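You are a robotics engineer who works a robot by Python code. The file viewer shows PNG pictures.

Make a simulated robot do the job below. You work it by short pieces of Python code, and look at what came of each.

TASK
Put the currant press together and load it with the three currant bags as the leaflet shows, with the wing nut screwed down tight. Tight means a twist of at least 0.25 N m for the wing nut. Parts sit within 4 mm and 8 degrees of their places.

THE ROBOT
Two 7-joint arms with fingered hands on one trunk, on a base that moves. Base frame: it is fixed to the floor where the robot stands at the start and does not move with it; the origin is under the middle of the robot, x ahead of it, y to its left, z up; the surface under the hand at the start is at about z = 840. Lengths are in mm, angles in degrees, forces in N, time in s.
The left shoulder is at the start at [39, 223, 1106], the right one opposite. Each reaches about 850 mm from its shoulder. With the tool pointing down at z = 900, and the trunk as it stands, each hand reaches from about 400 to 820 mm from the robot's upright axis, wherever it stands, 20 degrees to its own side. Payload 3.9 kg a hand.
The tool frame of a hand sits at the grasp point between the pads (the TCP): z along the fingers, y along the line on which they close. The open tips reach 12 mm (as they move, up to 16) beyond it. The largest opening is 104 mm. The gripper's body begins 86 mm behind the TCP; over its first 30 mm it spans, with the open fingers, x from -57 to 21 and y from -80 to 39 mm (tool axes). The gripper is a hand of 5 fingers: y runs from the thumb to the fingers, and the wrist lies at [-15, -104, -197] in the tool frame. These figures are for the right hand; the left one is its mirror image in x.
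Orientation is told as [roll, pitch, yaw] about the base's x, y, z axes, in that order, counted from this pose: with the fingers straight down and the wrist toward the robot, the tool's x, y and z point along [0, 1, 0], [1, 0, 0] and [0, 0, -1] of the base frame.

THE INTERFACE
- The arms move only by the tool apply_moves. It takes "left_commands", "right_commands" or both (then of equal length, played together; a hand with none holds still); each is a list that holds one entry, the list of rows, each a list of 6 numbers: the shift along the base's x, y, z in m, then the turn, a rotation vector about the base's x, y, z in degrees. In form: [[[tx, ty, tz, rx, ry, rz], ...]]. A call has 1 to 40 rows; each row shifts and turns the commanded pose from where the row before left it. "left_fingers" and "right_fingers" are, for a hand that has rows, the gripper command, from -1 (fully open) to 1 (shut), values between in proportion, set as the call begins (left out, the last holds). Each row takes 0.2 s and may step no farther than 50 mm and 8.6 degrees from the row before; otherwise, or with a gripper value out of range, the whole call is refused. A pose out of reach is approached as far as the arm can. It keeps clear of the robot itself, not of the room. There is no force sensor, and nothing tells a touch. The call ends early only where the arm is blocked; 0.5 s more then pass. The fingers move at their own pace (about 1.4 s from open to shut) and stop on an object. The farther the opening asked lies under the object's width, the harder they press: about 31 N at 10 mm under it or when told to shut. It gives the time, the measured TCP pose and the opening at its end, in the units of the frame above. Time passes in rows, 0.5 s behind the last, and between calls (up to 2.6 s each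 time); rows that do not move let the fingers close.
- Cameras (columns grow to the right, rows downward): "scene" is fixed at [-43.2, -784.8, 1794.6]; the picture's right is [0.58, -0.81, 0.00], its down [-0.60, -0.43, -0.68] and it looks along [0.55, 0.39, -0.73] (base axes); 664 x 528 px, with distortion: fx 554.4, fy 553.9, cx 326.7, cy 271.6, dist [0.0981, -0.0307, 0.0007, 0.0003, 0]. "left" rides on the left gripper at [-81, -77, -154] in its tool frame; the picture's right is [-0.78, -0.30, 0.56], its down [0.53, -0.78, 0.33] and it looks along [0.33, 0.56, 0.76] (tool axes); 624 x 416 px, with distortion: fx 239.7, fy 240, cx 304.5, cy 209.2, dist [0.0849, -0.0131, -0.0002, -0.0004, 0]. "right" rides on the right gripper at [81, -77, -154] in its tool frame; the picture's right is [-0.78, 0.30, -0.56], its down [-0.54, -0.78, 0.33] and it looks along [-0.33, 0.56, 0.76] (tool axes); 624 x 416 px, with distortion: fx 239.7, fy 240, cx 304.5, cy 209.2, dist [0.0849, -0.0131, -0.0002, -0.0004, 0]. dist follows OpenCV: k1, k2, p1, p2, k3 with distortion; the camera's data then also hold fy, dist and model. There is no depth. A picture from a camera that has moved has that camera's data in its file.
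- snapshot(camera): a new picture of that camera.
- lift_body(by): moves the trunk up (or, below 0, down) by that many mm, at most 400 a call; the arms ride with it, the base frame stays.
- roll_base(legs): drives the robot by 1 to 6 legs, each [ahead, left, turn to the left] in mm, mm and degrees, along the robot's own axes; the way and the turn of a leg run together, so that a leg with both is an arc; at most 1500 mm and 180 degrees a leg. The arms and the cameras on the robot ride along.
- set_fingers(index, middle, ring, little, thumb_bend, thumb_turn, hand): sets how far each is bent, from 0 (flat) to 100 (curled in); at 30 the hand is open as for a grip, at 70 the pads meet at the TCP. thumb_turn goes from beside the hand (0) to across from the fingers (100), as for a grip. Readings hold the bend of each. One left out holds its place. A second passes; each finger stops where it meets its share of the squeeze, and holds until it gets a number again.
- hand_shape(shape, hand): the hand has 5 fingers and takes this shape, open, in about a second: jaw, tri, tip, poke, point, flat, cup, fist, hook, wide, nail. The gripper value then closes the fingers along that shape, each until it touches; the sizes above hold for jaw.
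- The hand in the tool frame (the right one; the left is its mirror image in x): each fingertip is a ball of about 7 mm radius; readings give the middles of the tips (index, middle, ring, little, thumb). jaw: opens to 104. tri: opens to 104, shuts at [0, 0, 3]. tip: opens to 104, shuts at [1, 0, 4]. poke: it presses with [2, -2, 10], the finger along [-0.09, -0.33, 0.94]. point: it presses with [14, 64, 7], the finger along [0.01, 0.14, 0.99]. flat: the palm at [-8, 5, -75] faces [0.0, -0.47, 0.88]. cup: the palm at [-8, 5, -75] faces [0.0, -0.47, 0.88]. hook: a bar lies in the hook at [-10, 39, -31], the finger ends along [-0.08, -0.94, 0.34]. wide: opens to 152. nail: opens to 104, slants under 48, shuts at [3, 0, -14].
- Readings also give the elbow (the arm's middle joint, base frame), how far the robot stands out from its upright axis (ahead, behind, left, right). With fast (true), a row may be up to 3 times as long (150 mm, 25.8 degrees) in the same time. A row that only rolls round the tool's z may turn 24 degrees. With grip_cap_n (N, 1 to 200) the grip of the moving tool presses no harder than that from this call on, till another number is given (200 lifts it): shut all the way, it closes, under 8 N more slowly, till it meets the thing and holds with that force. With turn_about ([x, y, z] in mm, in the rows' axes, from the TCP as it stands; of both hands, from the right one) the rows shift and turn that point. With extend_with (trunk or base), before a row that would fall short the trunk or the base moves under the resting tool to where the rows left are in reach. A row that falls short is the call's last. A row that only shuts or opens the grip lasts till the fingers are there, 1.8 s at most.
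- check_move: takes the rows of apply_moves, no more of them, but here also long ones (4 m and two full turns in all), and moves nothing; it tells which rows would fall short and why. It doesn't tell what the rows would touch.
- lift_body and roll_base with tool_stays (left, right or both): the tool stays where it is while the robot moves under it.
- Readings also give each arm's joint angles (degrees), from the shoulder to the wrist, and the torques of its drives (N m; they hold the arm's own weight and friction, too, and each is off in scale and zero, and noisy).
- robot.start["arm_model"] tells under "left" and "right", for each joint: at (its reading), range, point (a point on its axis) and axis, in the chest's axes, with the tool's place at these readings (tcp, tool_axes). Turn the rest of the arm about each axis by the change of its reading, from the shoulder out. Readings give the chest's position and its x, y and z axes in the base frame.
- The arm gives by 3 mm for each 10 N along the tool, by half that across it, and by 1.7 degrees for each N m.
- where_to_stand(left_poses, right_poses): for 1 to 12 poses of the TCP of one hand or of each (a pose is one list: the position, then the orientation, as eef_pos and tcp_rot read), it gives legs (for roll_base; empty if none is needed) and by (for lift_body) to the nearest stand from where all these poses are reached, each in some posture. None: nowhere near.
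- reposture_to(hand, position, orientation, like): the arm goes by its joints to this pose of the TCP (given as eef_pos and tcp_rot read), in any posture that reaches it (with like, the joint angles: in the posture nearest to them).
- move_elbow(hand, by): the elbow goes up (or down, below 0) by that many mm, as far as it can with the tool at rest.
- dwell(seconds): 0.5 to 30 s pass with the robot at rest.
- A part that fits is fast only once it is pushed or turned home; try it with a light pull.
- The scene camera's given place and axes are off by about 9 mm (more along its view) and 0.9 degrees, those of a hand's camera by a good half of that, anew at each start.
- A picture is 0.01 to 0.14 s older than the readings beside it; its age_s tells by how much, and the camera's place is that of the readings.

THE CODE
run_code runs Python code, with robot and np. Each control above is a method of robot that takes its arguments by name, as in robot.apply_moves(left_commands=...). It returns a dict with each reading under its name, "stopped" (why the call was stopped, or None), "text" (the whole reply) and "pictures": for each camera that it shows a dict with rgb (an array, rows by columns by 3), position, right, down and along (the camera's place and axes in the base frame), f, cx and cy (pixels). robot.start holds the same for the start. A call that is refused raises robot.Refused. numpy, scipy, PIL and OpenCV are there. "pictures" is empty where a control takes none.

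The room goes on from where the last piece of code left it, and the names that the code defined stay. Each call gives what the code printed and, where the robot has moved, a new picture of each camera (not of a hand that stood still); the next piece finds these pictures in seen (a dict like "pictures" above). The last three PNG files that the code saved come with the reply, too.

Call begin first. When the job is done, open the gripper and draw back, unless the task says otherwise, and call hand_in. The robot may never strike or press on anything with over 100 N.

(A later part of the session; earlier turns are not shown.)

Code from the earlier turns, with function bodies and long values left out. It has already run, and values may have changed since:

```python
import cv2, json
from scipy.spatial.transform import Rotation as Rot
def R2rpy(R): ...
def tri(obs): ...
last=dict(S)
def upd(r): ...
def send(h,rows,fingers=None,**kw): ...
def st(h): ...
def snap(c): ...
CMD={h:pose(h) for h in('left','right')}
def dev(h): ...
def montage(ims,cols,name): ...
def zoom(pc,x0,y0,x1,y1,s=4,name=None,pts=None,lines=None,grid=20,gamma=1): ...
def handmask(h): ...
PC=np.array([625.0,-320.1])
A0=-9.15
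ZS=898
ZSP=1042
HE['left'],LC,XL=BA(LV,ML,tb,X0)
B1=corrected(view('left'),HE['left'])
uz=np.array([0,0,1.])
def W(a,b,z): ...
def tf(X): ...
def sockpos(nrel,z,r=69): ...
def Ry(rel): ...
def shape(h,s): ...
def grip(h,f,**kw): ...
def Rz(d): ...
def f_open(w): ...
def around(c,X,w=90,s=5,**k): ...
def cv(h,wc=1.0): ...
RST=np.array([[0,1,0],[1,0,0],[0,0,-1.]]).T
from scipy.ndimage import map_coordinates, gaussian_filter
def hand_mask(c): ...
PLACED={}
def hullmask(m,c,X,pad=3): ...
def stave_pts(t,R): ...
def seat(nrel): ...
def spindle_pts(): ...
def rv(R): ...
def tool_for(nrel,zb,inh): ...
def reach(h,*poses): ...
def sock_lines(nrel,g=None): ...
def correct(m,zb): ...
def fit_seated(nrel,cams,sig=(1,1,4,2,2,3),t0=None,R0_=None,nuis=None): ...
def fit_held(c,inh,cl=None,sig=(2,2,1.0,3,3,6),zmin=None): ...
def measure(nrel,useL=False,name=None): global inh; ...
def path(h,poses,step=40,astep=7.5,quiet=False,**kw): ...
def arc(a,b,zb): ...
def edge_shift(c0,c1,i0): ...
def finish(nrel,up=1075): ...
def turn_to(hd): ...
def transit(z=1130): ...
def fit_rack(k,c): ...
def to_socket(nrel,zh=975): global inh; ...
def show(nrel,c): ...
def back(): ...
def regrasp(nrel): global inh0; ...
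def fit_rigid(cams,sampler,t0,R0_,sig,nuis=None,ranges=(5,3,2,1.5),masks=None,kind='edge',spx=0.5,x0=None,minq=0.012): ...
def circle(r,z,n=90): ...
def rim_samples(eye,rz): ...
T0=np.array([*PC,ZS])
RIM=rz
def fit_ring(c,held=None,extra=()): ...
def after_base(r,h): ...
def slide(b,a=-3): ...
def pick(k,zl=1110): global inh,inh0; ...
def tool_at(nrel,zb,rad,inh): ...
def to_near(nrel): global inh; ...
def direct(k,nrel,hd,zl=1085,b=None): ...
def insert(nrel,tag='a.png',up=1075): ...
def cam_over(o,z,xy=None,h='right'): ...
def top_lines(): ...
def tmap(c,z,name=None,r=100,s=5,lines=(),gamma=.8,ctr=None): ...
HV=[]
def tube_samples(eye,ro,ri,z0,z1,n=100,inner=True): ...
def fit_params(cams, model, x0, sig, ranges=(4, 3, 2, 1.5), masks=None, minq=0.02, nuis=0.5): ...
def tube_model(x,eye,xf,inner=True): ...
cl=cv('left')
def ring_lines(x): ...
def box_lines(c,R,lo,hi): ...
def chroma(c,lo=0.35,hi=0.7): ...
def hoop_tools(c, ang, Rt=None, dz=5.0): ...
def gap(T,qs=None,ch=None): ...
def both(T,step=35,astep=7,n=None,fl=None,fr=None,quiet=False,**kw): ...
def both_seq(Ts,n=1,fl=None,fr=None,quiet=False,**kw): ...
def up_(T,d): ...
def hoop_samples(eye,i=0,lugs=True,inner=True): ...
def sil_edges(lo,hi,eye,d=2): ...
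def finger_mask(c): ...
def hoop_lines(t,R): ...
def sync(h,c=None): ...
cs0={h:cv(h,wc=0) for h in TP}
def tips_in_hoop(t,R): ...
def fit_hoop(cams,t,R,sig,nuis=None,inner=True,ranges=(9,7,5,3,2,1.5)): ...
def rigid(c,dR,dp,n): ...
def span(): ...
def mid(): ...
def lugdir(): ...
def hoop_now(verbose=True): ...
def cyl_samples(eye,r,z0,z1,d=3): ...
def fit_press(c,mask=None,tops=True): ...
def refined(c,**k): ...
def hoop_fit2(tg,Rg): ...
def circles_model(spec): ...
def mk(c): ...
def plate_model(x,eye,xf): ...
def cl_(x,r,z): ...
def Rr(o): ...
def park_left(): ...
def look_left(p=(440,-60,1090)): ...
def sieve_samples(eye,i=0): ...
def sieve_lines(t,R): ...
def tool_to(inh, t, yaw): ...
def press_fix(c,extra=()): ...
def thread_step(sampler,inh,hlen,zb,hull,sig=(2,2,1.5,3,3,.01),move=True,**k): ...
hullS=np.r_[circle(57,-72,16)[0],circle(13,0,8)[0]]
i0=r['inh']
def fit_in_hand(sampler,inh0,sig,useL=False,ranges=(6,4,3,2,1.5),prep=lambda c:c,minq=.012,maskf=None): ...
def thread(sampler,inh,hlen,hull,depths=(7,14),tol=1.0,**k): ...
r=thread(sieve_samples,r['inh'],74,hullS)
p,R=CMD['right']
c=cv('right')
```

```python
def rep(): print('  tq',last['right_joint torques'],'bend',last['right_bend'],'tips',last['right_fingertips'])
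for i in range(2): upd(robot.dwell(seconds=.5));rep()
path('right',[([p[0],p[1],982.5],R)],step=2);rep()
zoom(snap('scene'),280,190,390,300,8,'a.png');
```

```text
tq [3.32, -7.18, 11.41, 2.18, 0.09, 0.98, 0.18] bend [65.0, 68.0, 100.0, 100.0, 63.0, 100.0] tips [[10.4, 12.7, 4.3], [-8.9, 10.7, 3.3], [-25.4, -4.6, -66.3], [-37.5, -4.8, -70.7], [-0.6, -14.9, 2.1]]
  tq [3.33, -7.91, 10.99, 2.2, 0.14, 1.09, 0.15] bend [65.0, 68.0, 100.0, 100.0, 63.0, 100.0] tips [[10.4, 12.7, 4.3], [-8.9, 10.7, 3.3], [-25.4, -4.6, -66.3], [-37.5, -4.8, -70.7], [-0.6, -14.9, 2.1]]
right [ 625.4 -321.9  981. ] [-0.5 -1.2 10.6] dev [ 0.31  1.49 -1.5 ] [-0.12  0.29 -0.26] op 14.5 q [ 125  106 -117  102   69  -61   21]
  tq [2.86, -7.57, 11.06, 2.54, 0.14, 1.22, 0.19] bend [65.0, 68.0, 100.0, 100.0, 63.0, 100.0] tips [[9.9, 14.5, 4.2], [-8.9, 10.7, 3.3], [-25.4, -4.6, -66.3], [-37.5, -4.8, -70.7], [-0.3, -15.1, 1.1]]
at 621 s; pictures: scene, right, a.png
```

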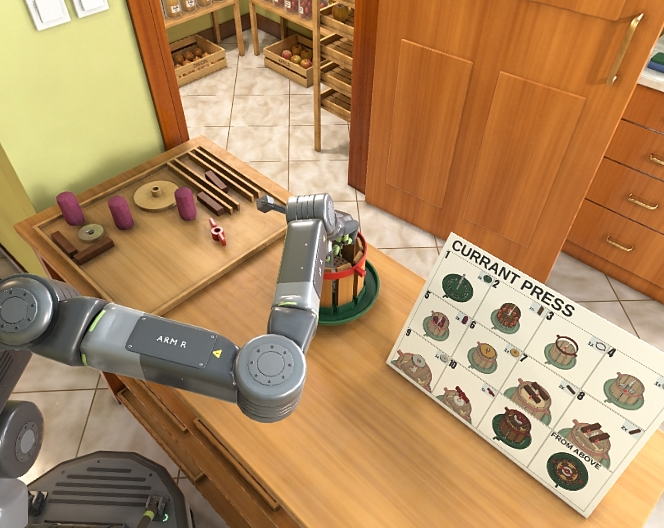

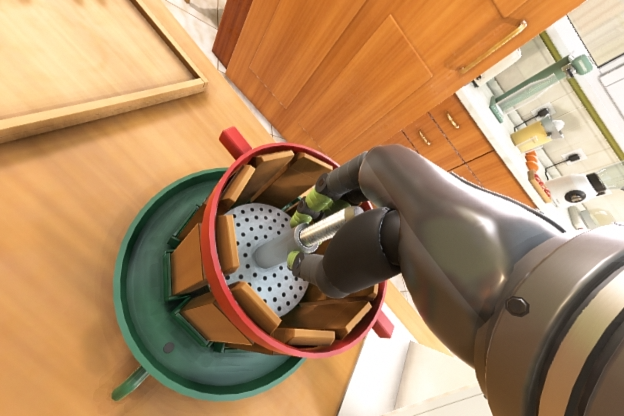

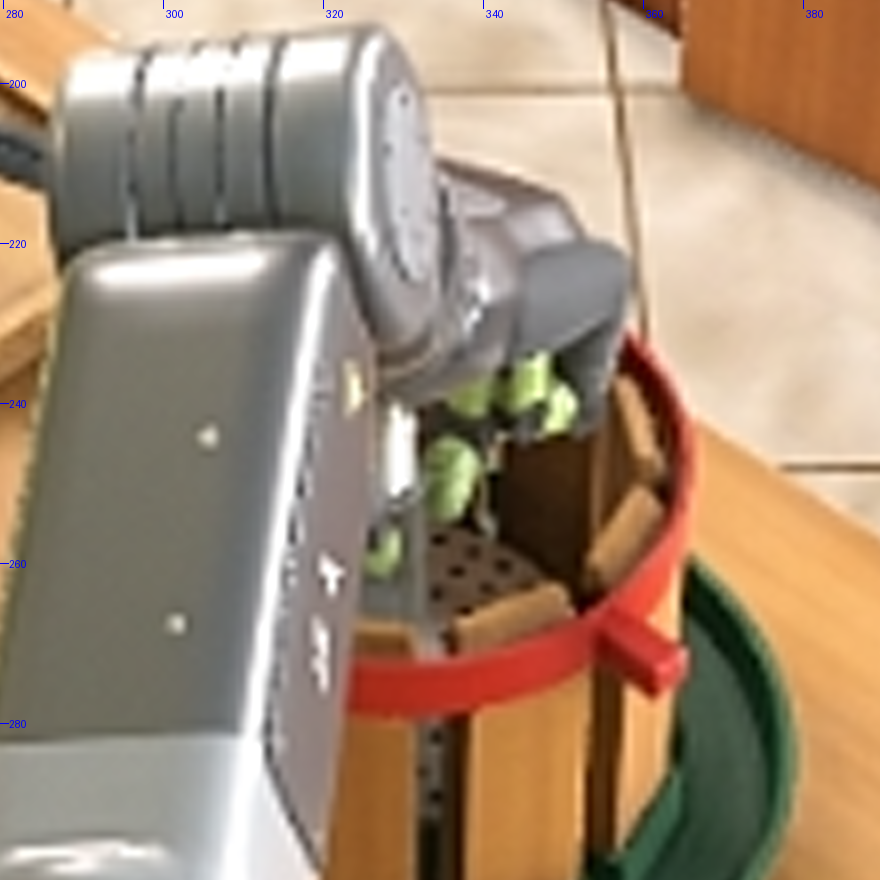

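```python
path('right',[([p[0],p[1],977.5],R)],step=2.5);rep()
if dev('right')[0][2]<0.5: path('right',[([p[0],p[1],974],R)],step=2);rep()
grip('right',f_open(14));upd(robot.dwell(seconds=1));c1=cv('right')
grip('right',f_open(18));upd(robot.dwell(seconds=1));c2=cv('right')
grip('right',f_open(28));path('right',[([p[0],p[1],1075],R)],step=15)
c=cv('right');r=fit_rigid([c],lambda e_,i:tuple(np.concatenate(a) for a in zip(circle(11.9,0,30),circle(56.3,-72,80))),np.r_[PC,951],np.eye(3),(.5,.5,4,.1,.1,.01),masks=[hand_mask(c)],ranges=(4,3,2,1.5));print(r['t'],r['n'],r['inl'])
montage([zoom(x,200,150,380,330,3,gamma=.7) for x in(c1,c2)]+[zoom(c,180,150,360,330,3,gamma=.7,lines=sieve_lines(np.r_[PC,951],np.eye(3)))],3,'a.png')
```

```text
right [ 625.1 -323.   975.5] [-0.4 -1.1 10.6] dev [ 0.01  0.39 -2.  ] [-0.04  0.41 -0.26] op 14.5 q [ 125  106 -118  102   69  -60   21]
  tq [2.79, -7.86, 11.46, 1.82, 0.04, 1.41, 0.1] bend [65.0, 68.0, 100.0, 100.0, 63.0, 100.0] tips [[9.9, 14.5, 4.2], [-8.9, 10.7, 3.3], [-25.4, -4.6, -66.3], [-37.5, -4.8, -70.7], [-0.3, -15.1, 1.1]]
right [ 625.9 -322.   972.1] [-0.4 -1.1 10.6] dev [ 0.81  1.39 -1.9 ] [-0.04  0.41 -0.26] op 14.1 q [ 128  106 -121  102   68  -60   21]
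  tq [2.76, -7.84, 11.51, 1.47, -0.14, 1.41, 0.01] bend [65.0, 69.0, 100.0, 100.0, 63.0, 100.0] tips [[9.9, 14.5, 4.2], [-9.1, 10.0, 2.3], [-25.4, -4.6, -66.3], [-37.5, -4.8, -70.7], [0.8, -15.0, 2.3]]
right opening 14.6 bend [65.0, 65.0, 96.0, 97.0, 64.0, 100.0] tips [[7.7, 13.9, 3.7], [-7.9, 13.8, 4.0], [-25.0, -6.7, -56.5], [-35.9, -8.5, -63.4], [0.2, -14.6, 2.8]]
right opening 18.2 bend [63.0, 63.0, 95.0, 97.0, 63.0, 100.0] tips [[7.9, 15.0, 3.6], [-8.1, 16.6, 4.3], [-24.5, -6.5, -53.9], [-36.3, -9.0, -62.3], [-0.5, -17.2, 2.5]]
right opening 27.8 bend [59.0, 59.0, 95.0, 97.0, 59.0, 100.0] tips [[7.7, 20.7, 3.6], [-8.2, 21.6, 4.4], [-24.5, -6.5, -53.9], [-36.3, -9.0, -62.3], [0.1, -21.7, 2.1]]
right [ 624.3 -322.5 1072.8] [-0.4 -1.2 10.6] dev [-0.79  0.89 -2.2 ] [-0.03  0.31 -0.26] op 28.0 q [ 134  102 -110  100   73  -76   18]
[ 624.78 -320.51  951.01] 93 0.8924731182795699
at 629 s; pictures: scene, right, a.png
```

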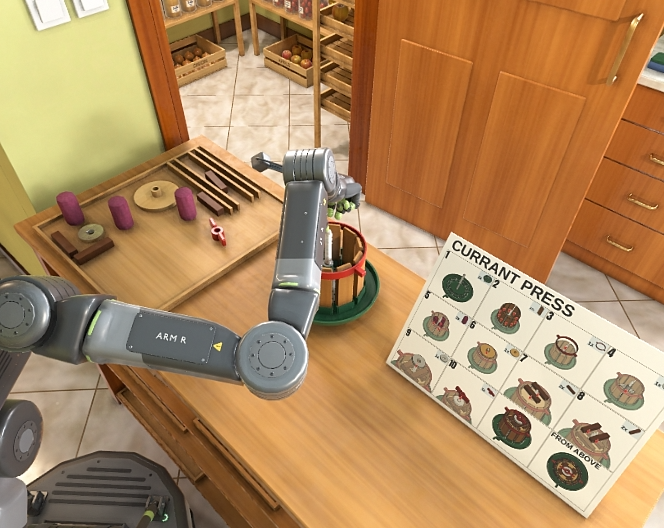

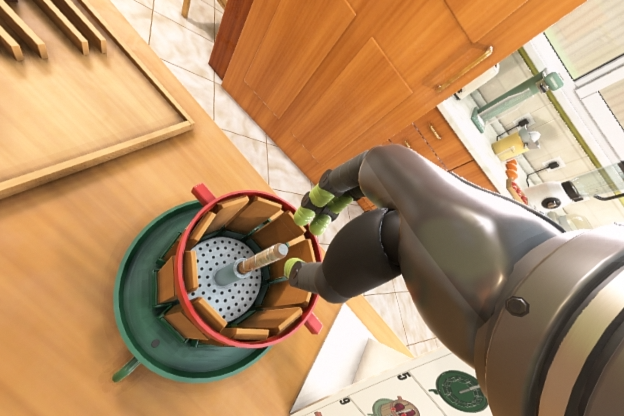

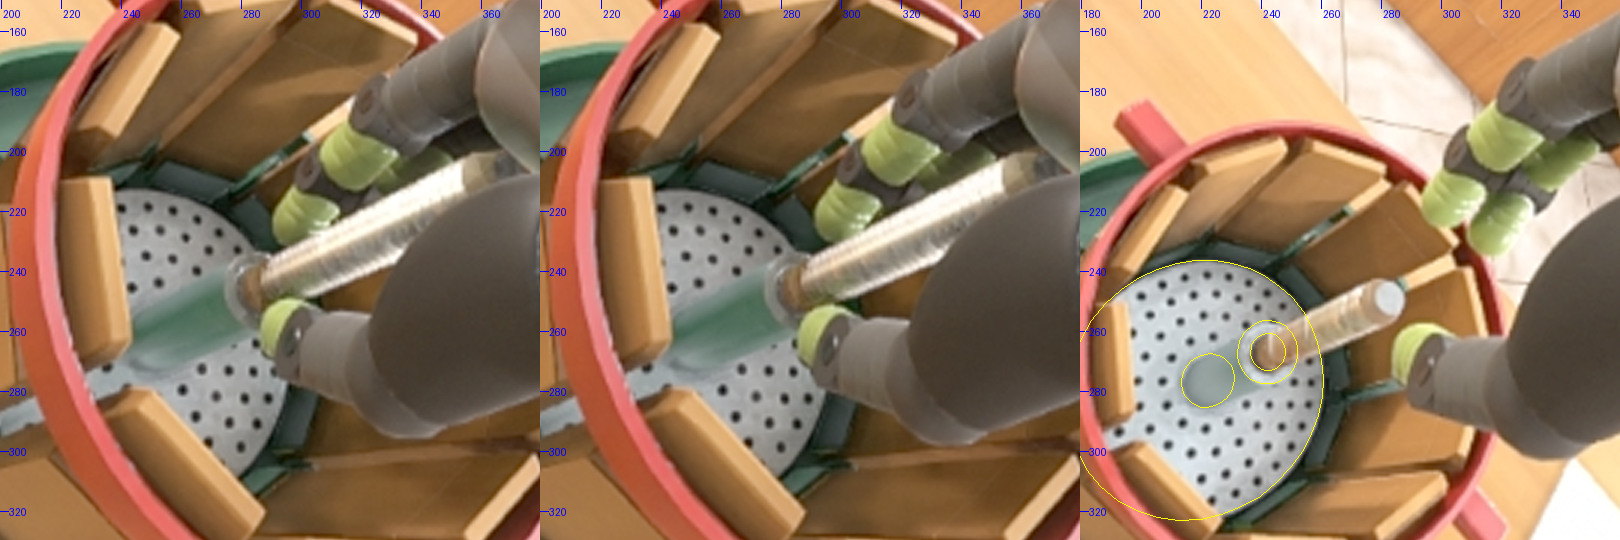

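```python
def magenta(c):
    im=gaussian_filter(c['rgb'].astype(np.float32),(0.5,0.5,0))+8;q=dict(c);v=(im[...,2]-im[...,1])/im[...,0];q['v']=v;q['fi']=np.stack([np.clip(v,-0.2,0.08)*1.5,v*0,v*0],-1);return q
def bag_profile(r,H,cr,ch): return [(r-cr,0),(r,ch),(r,H-ch),(r-cr,H)]
def rev_sil(eye,prof,n=72):
    # silhouette points of a solid of revolution (convex), axis z
    P=np.concatenate([circle(r,z,n)[0] for r,z in prof]);d=P.mean(0)-eye;d/=np.linalg.norm(d);a=np.cross(d,[0.01,0.02,1]);a/=np.linalg.norm(a);b=np.cross(d,a)
    Q=P-eye;u=np.c_[Q@a,Q@b]/(Q@d)[:,None];hh=cv2.convexHull(u.astype(np.float32),returnPoints=False)[:,0];I,J,Tt=[],[],[]
    for i,j in zip(hh,np.roll(hh,-1)):
        k=max(1,int(np.linalg.norm(P[i]-P[j])/2.5))
        for t in (np.arange(k)+.5)/k: I.append(i);J.append(j);Tt.append(t)
    return np.array(I),np.array(J),np.array(Tt)[:,None]
def rev_pts(prof,idx,n=72):
    P=np.concatenate([circle(r,z,n)[0] for r,z in prof]);I,J,t=idx;D=P[J]-P[I];return P[I]+D*t,D/np.linalg.norm(D,axis=1,keepdims=True)
def bag_model(x,eye,xf):
    o=np.array([x[0],x[1],849.5]);idx=rev_sil(eye-[xf[0],xf[1],849.5],bag_profile(*xf[2:6]));X,D=rev_pts(bag_profile(*x[2:6]),idx);return X+o,D
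BAG0=[tri([(LC[1],433,152),(LC[4],470,241),(LC[7],377,274)])[0],tri([(LC[1],408,264),(LC[6],358,328),(LC[7],321,386)])[0],tri([(LC[0],305,281),(LC[3],298,381),(B1,295,281)])[0]];print(BAG0)
BAGS=[]
for b in BAG0:
    cams=[LC[0],LC[1],LC[2],LC[3],LC[6],LC[7],B1,cl,cs0['left'],cs0['right'],HV[1]]
    for c in cams: c.setdefault('h','left')
    BAGS.append(fit_params([magenta(c) for c in cams],bag_model,[b[0],b[1],20,82,5,6],[5,5,2,6,2,2],masks=[handmask(c['h']) for c in cams],ranges=(7,5,3,2,1.5),minq=.05,nuis=.7))
def bag_lines(x,z0=849.5): return [cl_(x,r,z+z0) for r,z in bag_profile(*x[2:6])]
montage([around(c,np.r_[x[:2],890],w=55,s=4.5,lines=bag_lines(x),gamma=.7) for c in(cs0['left'],cs0['right']) for x in BAGS],3,'a.png')
```

```text
[array([646.97, 120.59, 901.67]), array([517.78, 218.88, 914.51]), array([455.23, 325.18, 915.43])]
fit [634.59 119.    20.75  81.23   4.03   4.77] sd [0.3  0.22 0.04 0.63 0.36 0.35] 1187 0.87
fit [518.59 220.96  20.81  79.92   3.22   6.51] sd [0.23 0.24 0.03 0.33 0.17 0.25] 1316 0.91
fit [459.28 330.08  20.42  80.95   3.92   5.53] sd [0.27 0.34 0.06 0.46 0.32 0.33] 632 0.89
at 629 s; pictures: a.png
```

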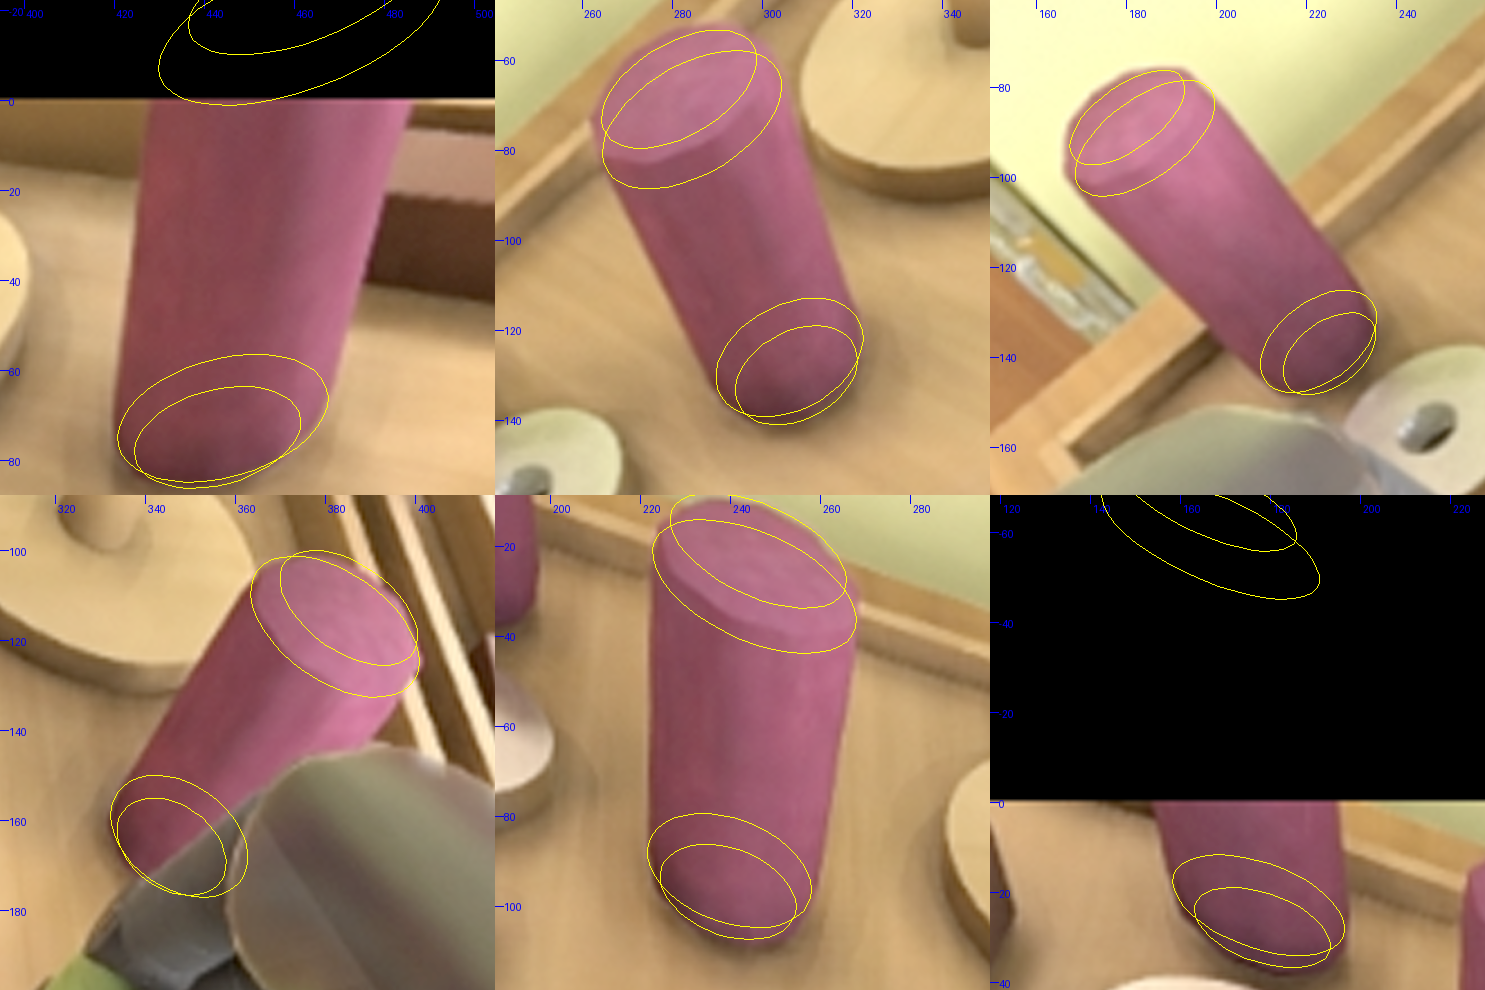

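```python
BP=bag_profile(20.6,81,3.6,5.3);BPt=[(r_,z-81) for r_,z in BP]
def bag_samples(eye,i=0): return rev_pts(BPt,rev_sil(eye,BPt))
def baglines(t,R): return [t+cl_([0,0],r_,z)@R.T for r_,z in BPt]
def fit_in_hand(sampler,inh0,sig,useL=False,ranges=(6,4,3,2,1.5),prep=lambda c:c,minq=.012,maskf=None,h='right'):
    maskf=maskf or hand_mask
    c=cv(h);P,R=c['tcp'];cams=[c]+([cv('left' if h=='right' else 'right')] if useL else [])
    r=fit_rigid([prep(x) for x in cams],sampler,P+R@inh0[0],R@inh0[1],sig,nuis=[0,2][:len(cams)],masks=[maskf(x) for x in cams],ranges=ranges,minq=minq)
    r['inh']=(R.T@(r['t']-P),R.T@r['R']);r['cams']=cams;print('  inh',r['inh'][0],rv(r['inh'][1]@RST.T),r['n'],round(r['inl'],2),'op',last[h+'_opening']);return r
BK=dict(prep=magenta,minq=.05,maskf=finger_mask)
def pick_bag(h,i,yaw):
    B=np.r_[BAGS[i][:2],930.5];ps=[(B+[0,0,90],Ry(yaw)),(B+[0,0,35],Ry(yaw))]
    if not reach(h,*ps,(B-[0,0,9],Ry(yaw))): raise RuntimeError('reach')
    path(h,ps,fingers=f_open(62));c=cv(h,wc=0);sync(h,c)
    r=fit_rigid([magenta(c)],bag_samples,B,np.eye(3),(2,2,.7,.1,.1,.01),masks=[finger_mask(c)],minq=.05,ranges=(6,4,3,2,1.5));print('bag',r['t'],r['n'],r['inl'])
    pg=r['t']-[0,0,8.5];path(h,[(pg+[0,0,25],Ry(yaw)),(pg,Ry(yaw))],step=10);grip(h,f_open(31));send(h,[[0]*6]*2)
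    path(h,[(pg+[0,0,14],Ry(yaw))],step=5,quiet=True)
    r=fit_in_hand(bag_samples,(np.array([0,0,-8.5]),RST),(2,2,1.5,3,3,.01),h=h,**BK);around(r['cams'][0],r['t']-[0,0,30],w=70,name='a.png',lines=baglines(r['t'],r['R']));print(last[h+'_fingertips']);return r
path('right',[(W(690,-40,1120),Ry(15))]);shape('right','tip')
r=pick_bag('right',0,25)
```

```text
right [ 673.9 -148.9 1119.5] [-0.2  0.   5.7] dev [-0.96  0.31 -0.5 ] [-0.2  -0.02 -0.15] op 28.0 q [ 126   73 -110   94   74  -76   46]
right [634.4 118.9 963.2] [ 0.   0.2 15.5] dev [-0.19 -0.1  -2.3 ] [-0.05  0.19 -0.35] op 60.7 q [ 104   38 -114   87   64  -60   76]
bag [634.   117.23 931.  ] 132 0.8333333333333334
right [635.1 118.4 922.2] [ 0.   0.2 15.5] dev [ 1.1   1.17 -0.3 ] [-0.05  0.19 -0.35] op 60.7 q [ 100   37 -117   86   60  -56   80]
right opening 33.3 bend [58.0, 96.0, 98.0, 99.0, 55.0, 100.0] tips [[0.2, 22.8, 2.7], [-8.5, -2.5, -51.9], [-26.1, -8.1, -59.4], [-35.9, -8.1, -65.7], [0.3, -25.7, 3.2]]
  inh [ 2.53 -3.23 -9.02] [-1.56 -1.98  0.  ] 107 0.72 op 34.7
[[1.1, 23.0, 3.9], [-9.2, -2.2, -58.9], [-25.2, -5.2, -65.3], [-36.9, -6.7, -70.5], [-0.5, -27.4, 3.3]]
at 640 s; pictures: scene, right, a.png
```

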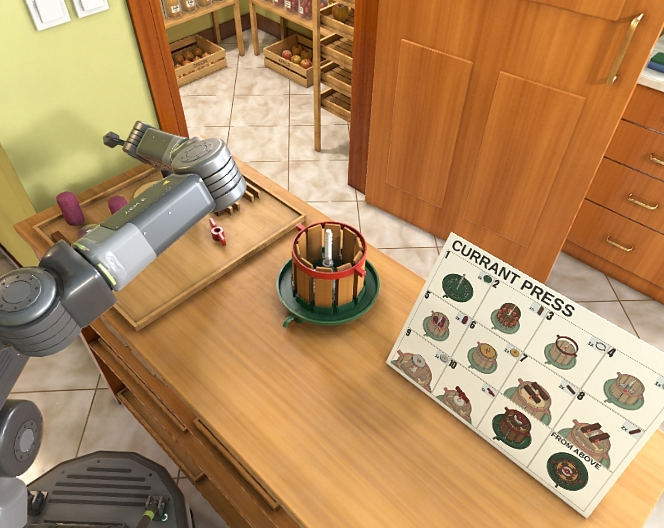

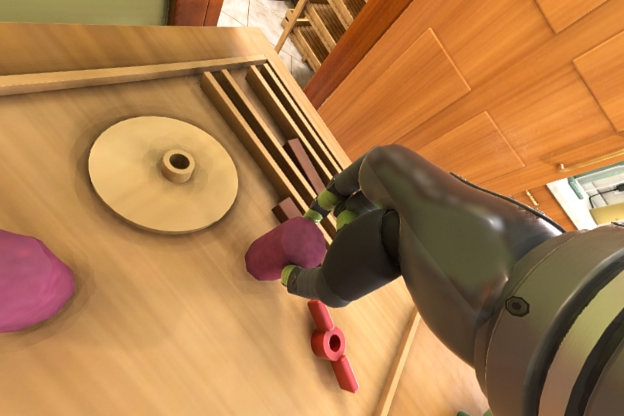

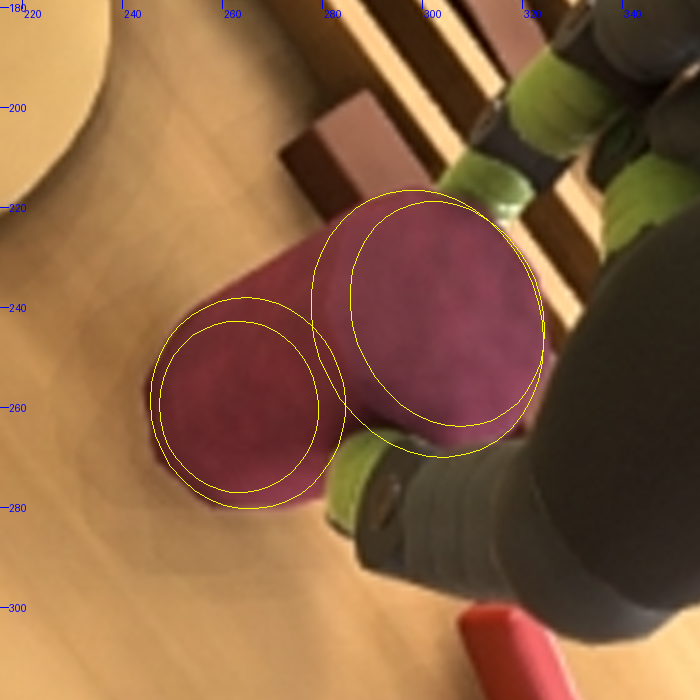

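```python
grip('right',f_open(27));r=fit_in_hand(bag_samples,r['inh'],(2,2,1.5,3,3,.01),**BK);upd(robot.dwell(seconds=2));r2=fit_in_hand(bag_samples,r['inh'],(2,2,1.5,3,3,.01),**BK)
if np.abs(r2['inh'][0]-r['inh'][0]).max()<1.5:
    r=r2;p,R=CMD['right'];a=([p[0],p[1],1030],R);b=(W(680,20,1100),Ry(55));tg=sockpos(0,1135,35);d=tool_to(r['inh'],tg,90);e_=tool_to(r['inh'],sockpos(0,984,35),90)
    if reach('right',a,b,d,e_): path('right',[a,b,d],step=25);r=fit_in_hand(bag_samples,r['inh'],(2,2,1.5,3,3,.01),**BK)
```

```text
right opening 30.7 bend [58.0, 100.0, 100.0, 100.0, 58.0, 100.0] tips [[-1.2, 21.8, 3.6], [-8.6, -1.5, -58.2], [-25.2, -5.2, -65.3], [-36.9, -6.7, -70.5], [-2.1, -26.4, 2.9]]
  inh [  2.3   -4.46 -10.3 ] [-2.52 -4.51 -0.01] 98 0.81 op 30.7
  inh [  3.52  -5.01 -10.58] [-2.18 -2.65  0.02] 104 0.8 op 31.8
right [ 664.4 -321.  1125.2] [ 2.3  2.2 80.8] dev [1.12 0.6  1.11] [-0.07 -0.34 -0.09] op 32.0 q [ 116   72  -96   39  117 -102  -74]
  inh [  2.07  -4.89 -10.18] [-0.82 -1.49  0.02] 89 0.73 op 32.0
at 648 s; pictures: scene, right
```

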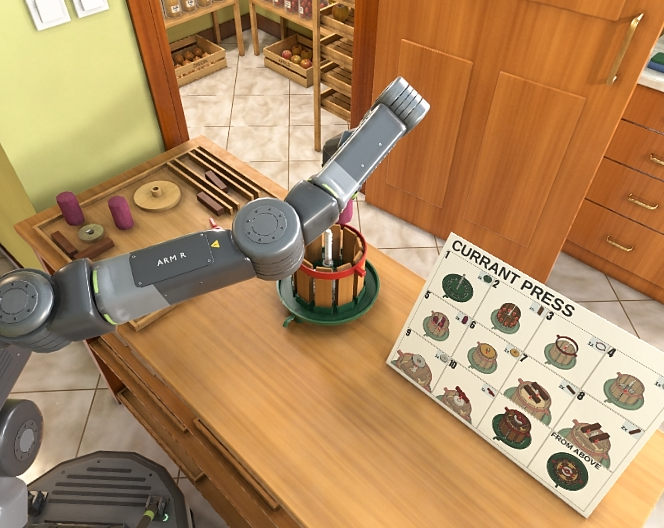

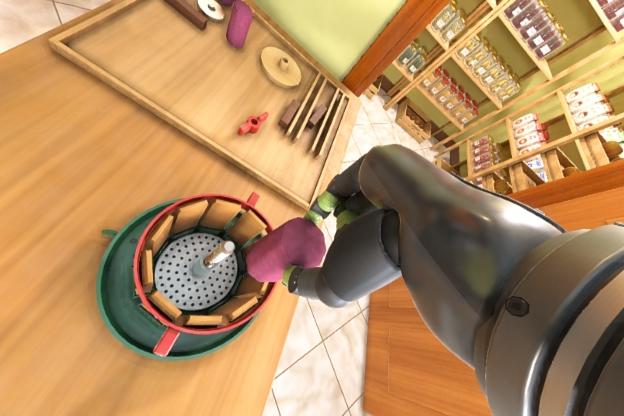

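```python
hullB=np.r_[circle(22,-81,12)[0],circle(22,0,12)[0]]
def place_step(h,sampler,inh,tgt,hull,sig=(2,2,1.0,2,2,.01),Rt=None,fix=True,step=8,**k):
    r=fit_in_hand(sampler,inh,sig,h=h,**k);c=r['cams'][0]
    off=press_fix(c,[r['t']+np.array(hull)@r['R'].T])['x'][:3] if fix else np.zeros(3)
    dR=Rot.from_rotvec(np.cross(r['R'][:,2],uz)).as_matrix() if Rt is None else Rt@r['R'].T
    P,R=c['tcp'];Pn=np.array(tgt)+off+dR@(P-r['t']);r['e']=tf(r['t']-off-tgt);r['tilt']=tf(r['R'][:,2])[:2]*57.3;print('  err',r['e'],'tilt',r['tilt'],'rot',rv(dR))
    r['next']=(CMD[h][0]+Pn-P,dR@CMD[h][1]);path(h,[r['next']],step=step,quiet=True);return r
def lower_bag(h,r,nrel):
    for z in(1092,1050,1012):
        r=place_step(h,bag_samples,r['inh'],sockpos(nrel,z,35.3),hullB,**BK);print('  dev',dev(h)[0],last[h+'_joint torques'])
    r=place_step(h,bag_samples,r['inh'],sockpos(nrel,996,35.3),hullB,step=4,**BK);st(h);print('  dev',dev(h)[0],last[h+'_joint torques']);return r
r=lower_bag('right',r,0)
c=cv('right');around(c,CMD['right'][0],w=110,s=4.5,name='a.png',gamma=.7);
```

```text
inh [ 1.82 -4.54 -9.72] [-0.63 -1.26  0.02] 87 0.72 op 32.0
  press [-0.29  0.91 -0.35  0.02  0.04 -0.  ] [40, 47] 0.98 hoop off [ 1.67 -1.3  -0.8 ]
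  err [ 1.92 -0.04 43.07] tilt [1.15 1.52] rot [ 1.32 -1.38  0.  ]
  dev [1.57 0.83 0.24] [6.71, -3.93, 7.84, 0.77, 0.7, 0.44, 0.18]
  inh [ 2.08 -4.02 -9.08] [-0.27 -1.92  0.03] 67 0.75 op 32.0
  press [ 0.47  0.76 -0.59  0.02  0.04  0.  ] [49, 52] 0.97 hoop off [ 1.81 -1.13 -1.06]
  err [-0.23  0.84 41.16] tilt [-0.33  0.38] rot [0.43 0.26 0.  ]
  dev [0.72 1.54 0.99] [6.15, -2.77, 7.72, 1.39, 0.78, 0.31, 0.02]
  inh [ 2.05 -3.42 -8.27] [-0.57 -3.13  0.03] 60 0.65 op 32.0
  press [-0.18  0.6  -0.44  0.03  0.04  0.  ] [45, 49] 0.98 hoop off [ 2.11 -1.05 -0.94]
  err [-0.47  0.67 37.28] tilt [-1.45 -0.02] rot [0.22 1.44 0.  ]
  dev [0.78 0.94 0.31] [6.43, -1.62, 7.87, -0.3, 0.68, -0.17, 0.06]
  inh [ 1.35 -2.36 -8.86] [-0.48 -3.16  0.04] 40 0.72 op 32.0
  press [-0.22  0.1   0.3   0.05  0.03 -0.  ] [46, 48] 0.91 hoop off [ 2.14 -0.76 -0.39]
  err [ 0.91  1.33 15.36] tilt [ 0.09 -0.1 ] rot [-0.12 -0.07  0.  ]
right [ 662.6 -323.7  986.1] [ 3.3  0.4 80.4] open 32.0 q [ 93.6  77.9 -95.5  45.9 129.4 -85.5 -82.3] t 654.4
  dev [ 1.87  0.03 -1.23] [6.33, -1.11, 7.78, -0.8, 0.79, 0.15, 0.0]
at 654 s; pictures: scene, right, a.png
```

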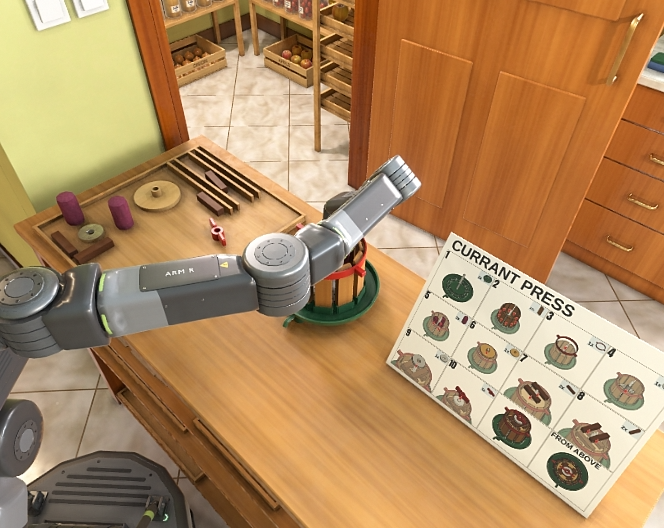

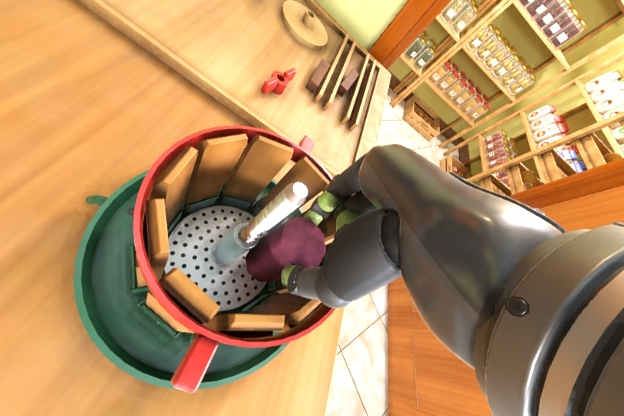

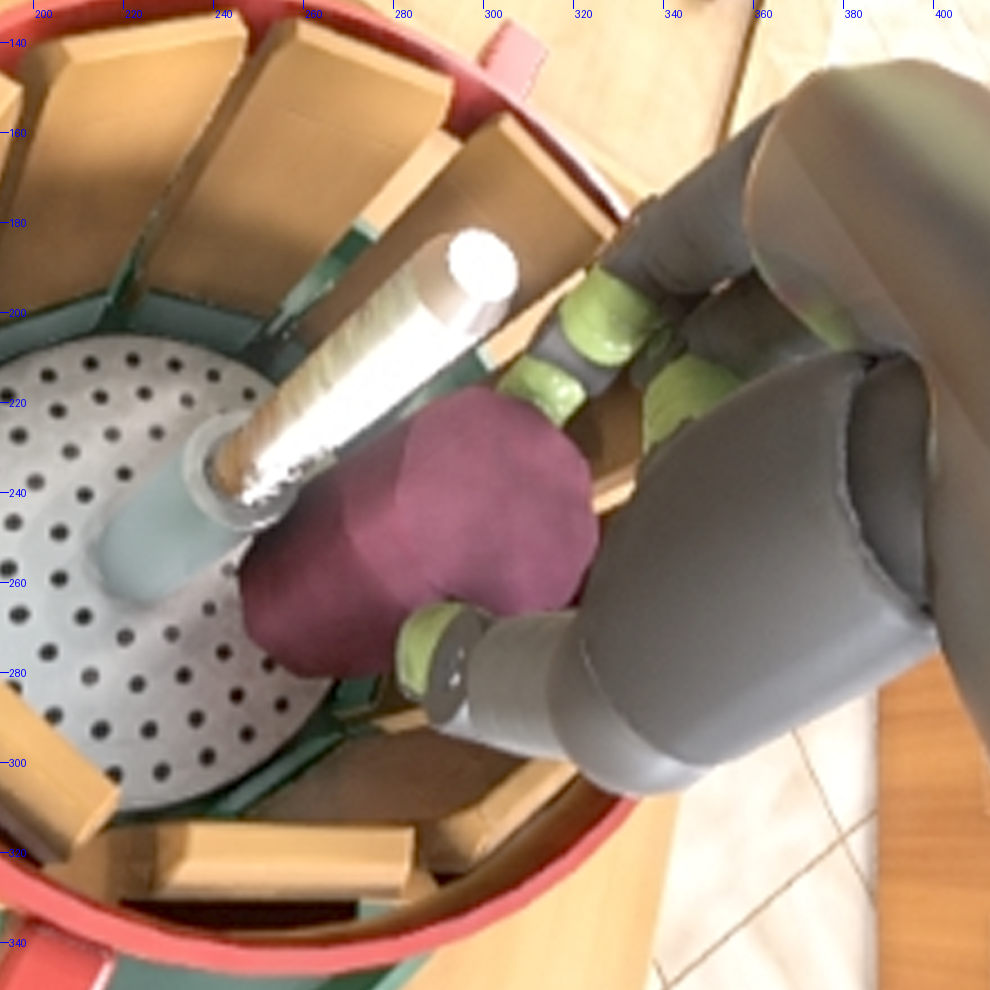

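```python
import inspect
p,R=CMD['right'];print(p,R2rpy(R) if 'R2rpy' in globals() else '')
path('right',[(p-[0,0,6],R)],step=3);print(last['right_joint torques'],last['right_fingertips'])
path('right',[(p-[0,0,11],R)],step=3);print(last['right_joint torques'],last['right_fingertips'])
```

```text
[ 660.73 -323.73  987.33] [ 3.19  0.4  80.88]
right [ 661.  -323.   980.1] [ 3.3  0.4 80.4] dev [ 0.27  0.73 -1.23] [ 0.02  0.11 -0.48] op 32.0 q [ 92  78 -96  46 130 -85 -83]
[6.52, -0.69, 7.98, -0.71, 0.75, 0.14, -0.07] [[-0.1, 22.0, 3.5], [-8.6, -2.0, -59.1], [-25.2, -5.2, -65.3], [-36.9, -6.7, -70.5], [0.8, -27.7, 2.8]]
right [ 662.4 -323.6  977.2] [ 3.2  0.4 80.4] dev [1.67 0.13 0.87] [ 0.    0.01 -0.48] op 32.0 q [ 92  78 -96  46 130 -84 -83]
[6.52, -0.57, 7.73, -0.79, 0.84, 0.11, 0.01] [[-0.1, 22.0, 3.5], [-8.6, -2.0, -59.1], [-25.2, -5.2, -65.3], [-36.9, -6.7, -70.5], [0.8, -27.7, 2.8]]
at 656 s; pictures: scene, right
```

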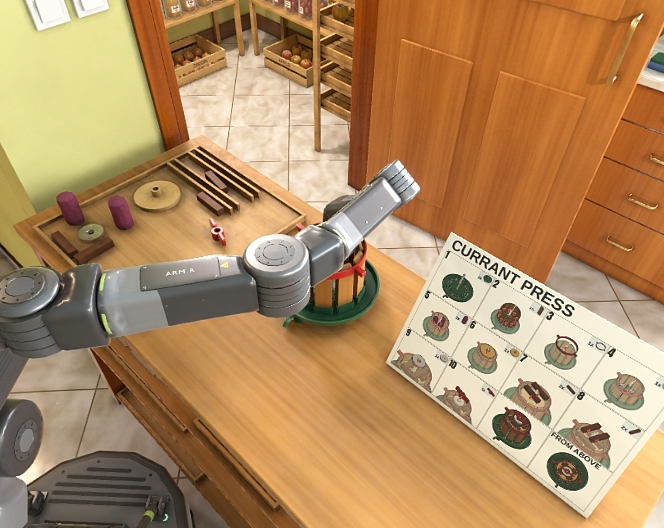

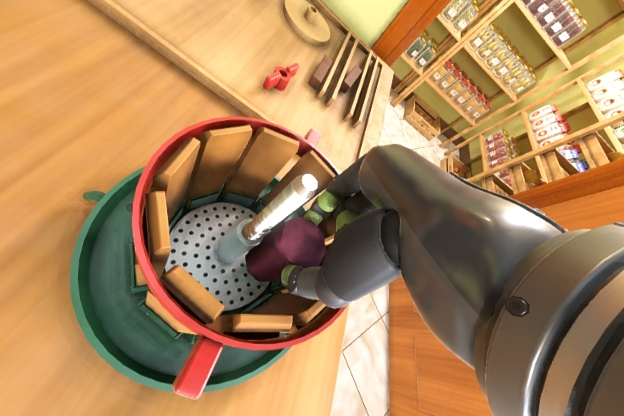

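```python
r=fit_in_hand(bag_samples,r['inh'],(2,2,1.5,3,3,.01),h='right',**BK)
c=r['cams'][0]
print(tf(r['t']-np.r_[PC[:2],0]),tf(r['R'][:,2])[:2]*57.3)
around(c,r['t'],w=100,s=4,name='a.png',lines=baglines(r['t'],r['R']))
```

```text
inh [ 1.53 -2.54 -8.32] [-1.11 -3.81  0.02] 27 0.81 op 32.0
[ 34.87  -0.22 985.32] [-0.6  -0.75]
at 656 s; pictures: a.png
```

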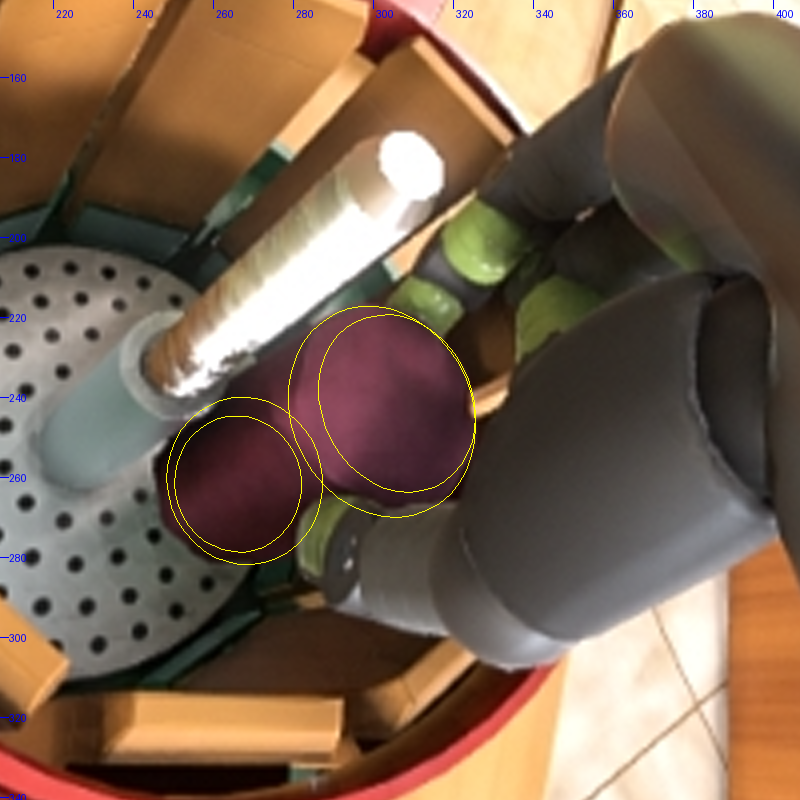

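```python
p,R=CMD['right'];path('right',[(p-[0,0,2],R)],step=2)
for w in (33,37,41):
    grip('right',f_open(w));send('right',[[0]*6]*2)
    c=cv('right');zoom(c,200,140,400,340,3,name=f'g{w}.png')
```

```text
right [ 662.2 -323.1  974.4] [ 3.2  0.4 80.4] dev [1.47 0.63 0.07] [ 0.    0.01 -0.48] op 32.0 q [ 91  78 -96  46 131 -84 -84]
right opening 34.9 bend [56.0, 99.0, 100.0, 100.0, 55.0, 100.0] tips [[-0.6, 24.0, 3.3], [-7.3, -2.7, -56.6], [-25.1, -6.3, -62.6], [-35.5, -7.4, -69.3], [0.1, -29.3, 2.1]]
right opening 36.7 bend [55.0, 99.0, 100.0, 100.0, 55.0, 100.0] tips [[0.6, 24.9, 4.1], [-8.2, -3.3, -55.9], [-25.4, -5.9, -62.6], [-37.4, -5.9, -68.9], [0.9, -28.2, 3.0]]
right opening 39.4 bend [53.0, 93.0, 95.0, 97.0, 55.0, 100.0] tips [[-0.7, 28.5, 4.6], [-9.7, -4.3, -47.1], [-25.0, -7.0, -55.6], [-35.6, -7.8, -62.4], [0.3, -28.4, 2.7]]
at 661 s; pictures: scene, right, g33.png, g37.png, g41.png
```

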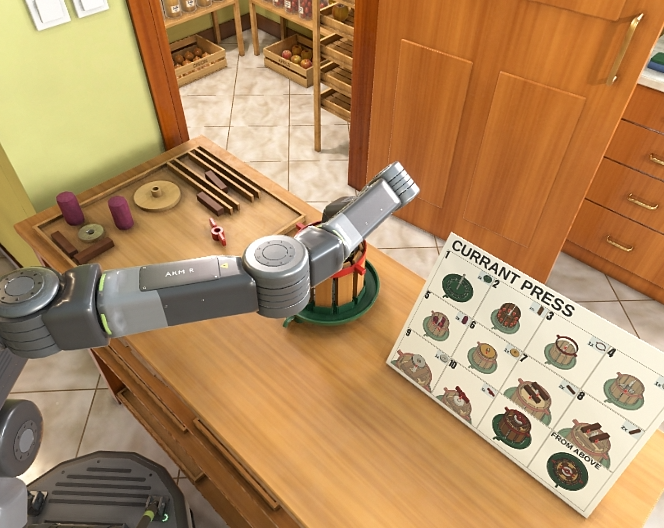

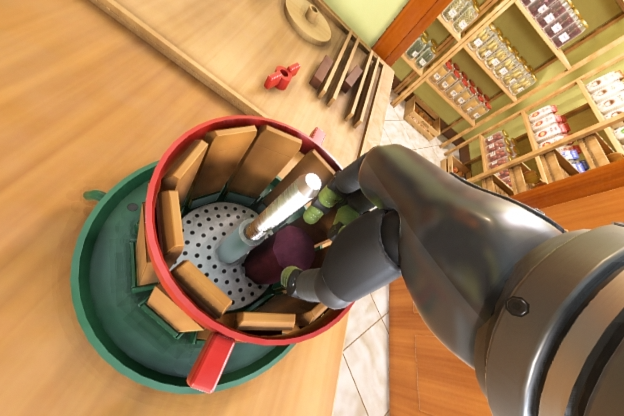

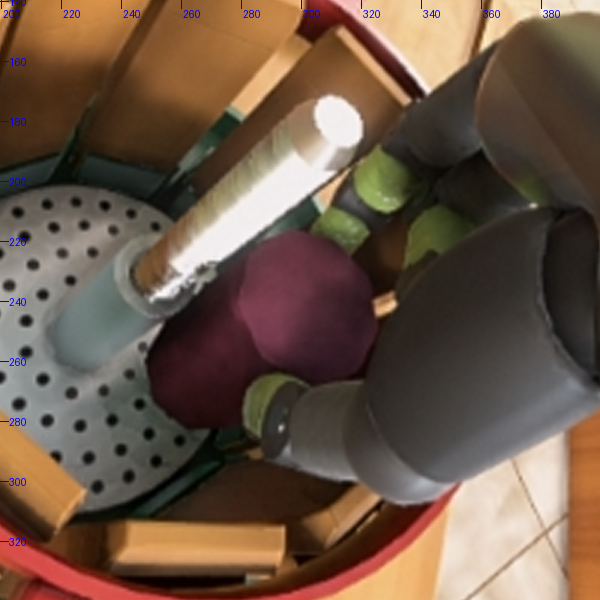

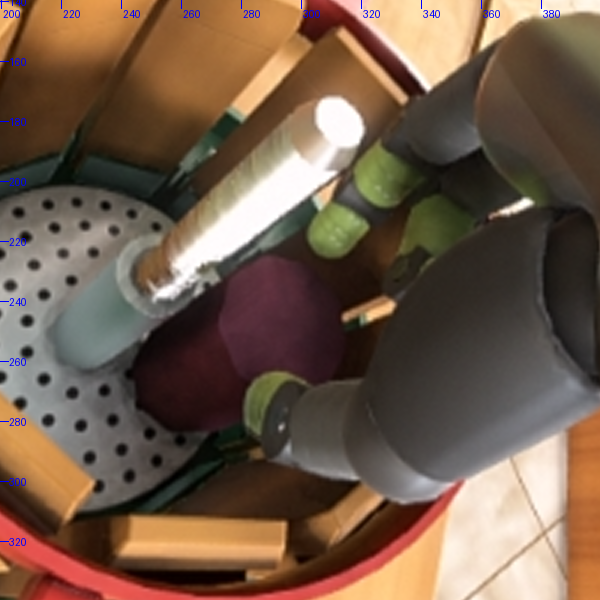

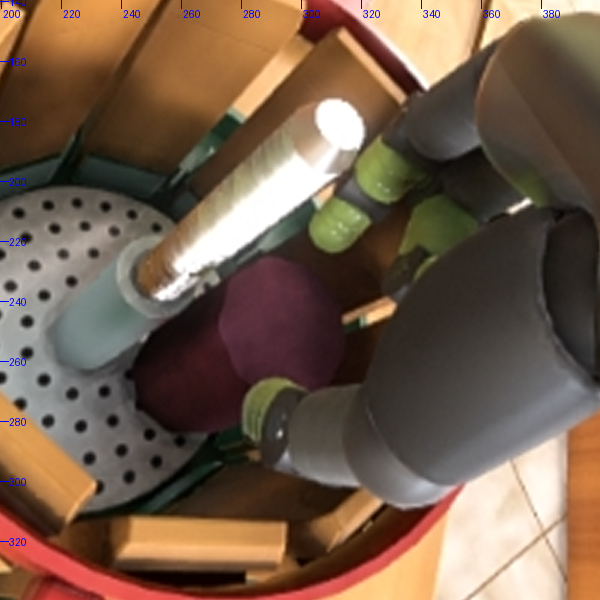

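```python
p,R=CMD['right']
path('right',[(p+[0,0,3],R)],step=3,fingers=f_open(25))
send('right',[[0]*6]*2);print(last['right_fingertips'],last['right_bend'])
c=cv('right');zoom(c,60,100,400,410,3,name='a.png')
path('right',[(p+[0,0,30],R)],step=6)
c=cv('right');zoom(c,60,100,400,410,3,name='b.png')
```

```text
right [ 661.6 -323.3  977.4] [ 3.2  0.5 80.5] dev [0.87 0.43 0.07] [-0.09  0.02 -0.38] op 30.2 q [ 92  78 -95  46 130 -84 -83]
[[0.4, 19.2, 4.2], [-8.7, -3.5, -46.7], [-25.0, -7.6, -55.8], [-35.6, -7.8, -62.4], [0.2, -19.4, 2.6]] [61.0, 93.0, 95.0, 96.0, 62.0, 100.0]
right [ 661.  -321.  1004.3] [ 3.2  0.5 80.5] dev [ 0.27  2.73 -0.03] [-0.09  0.02 -0.38] op 26.1 q [ 95  78 -94  46 127 -88 -80]
at 664 s; pictures: scene, right, a.png, b.png
```

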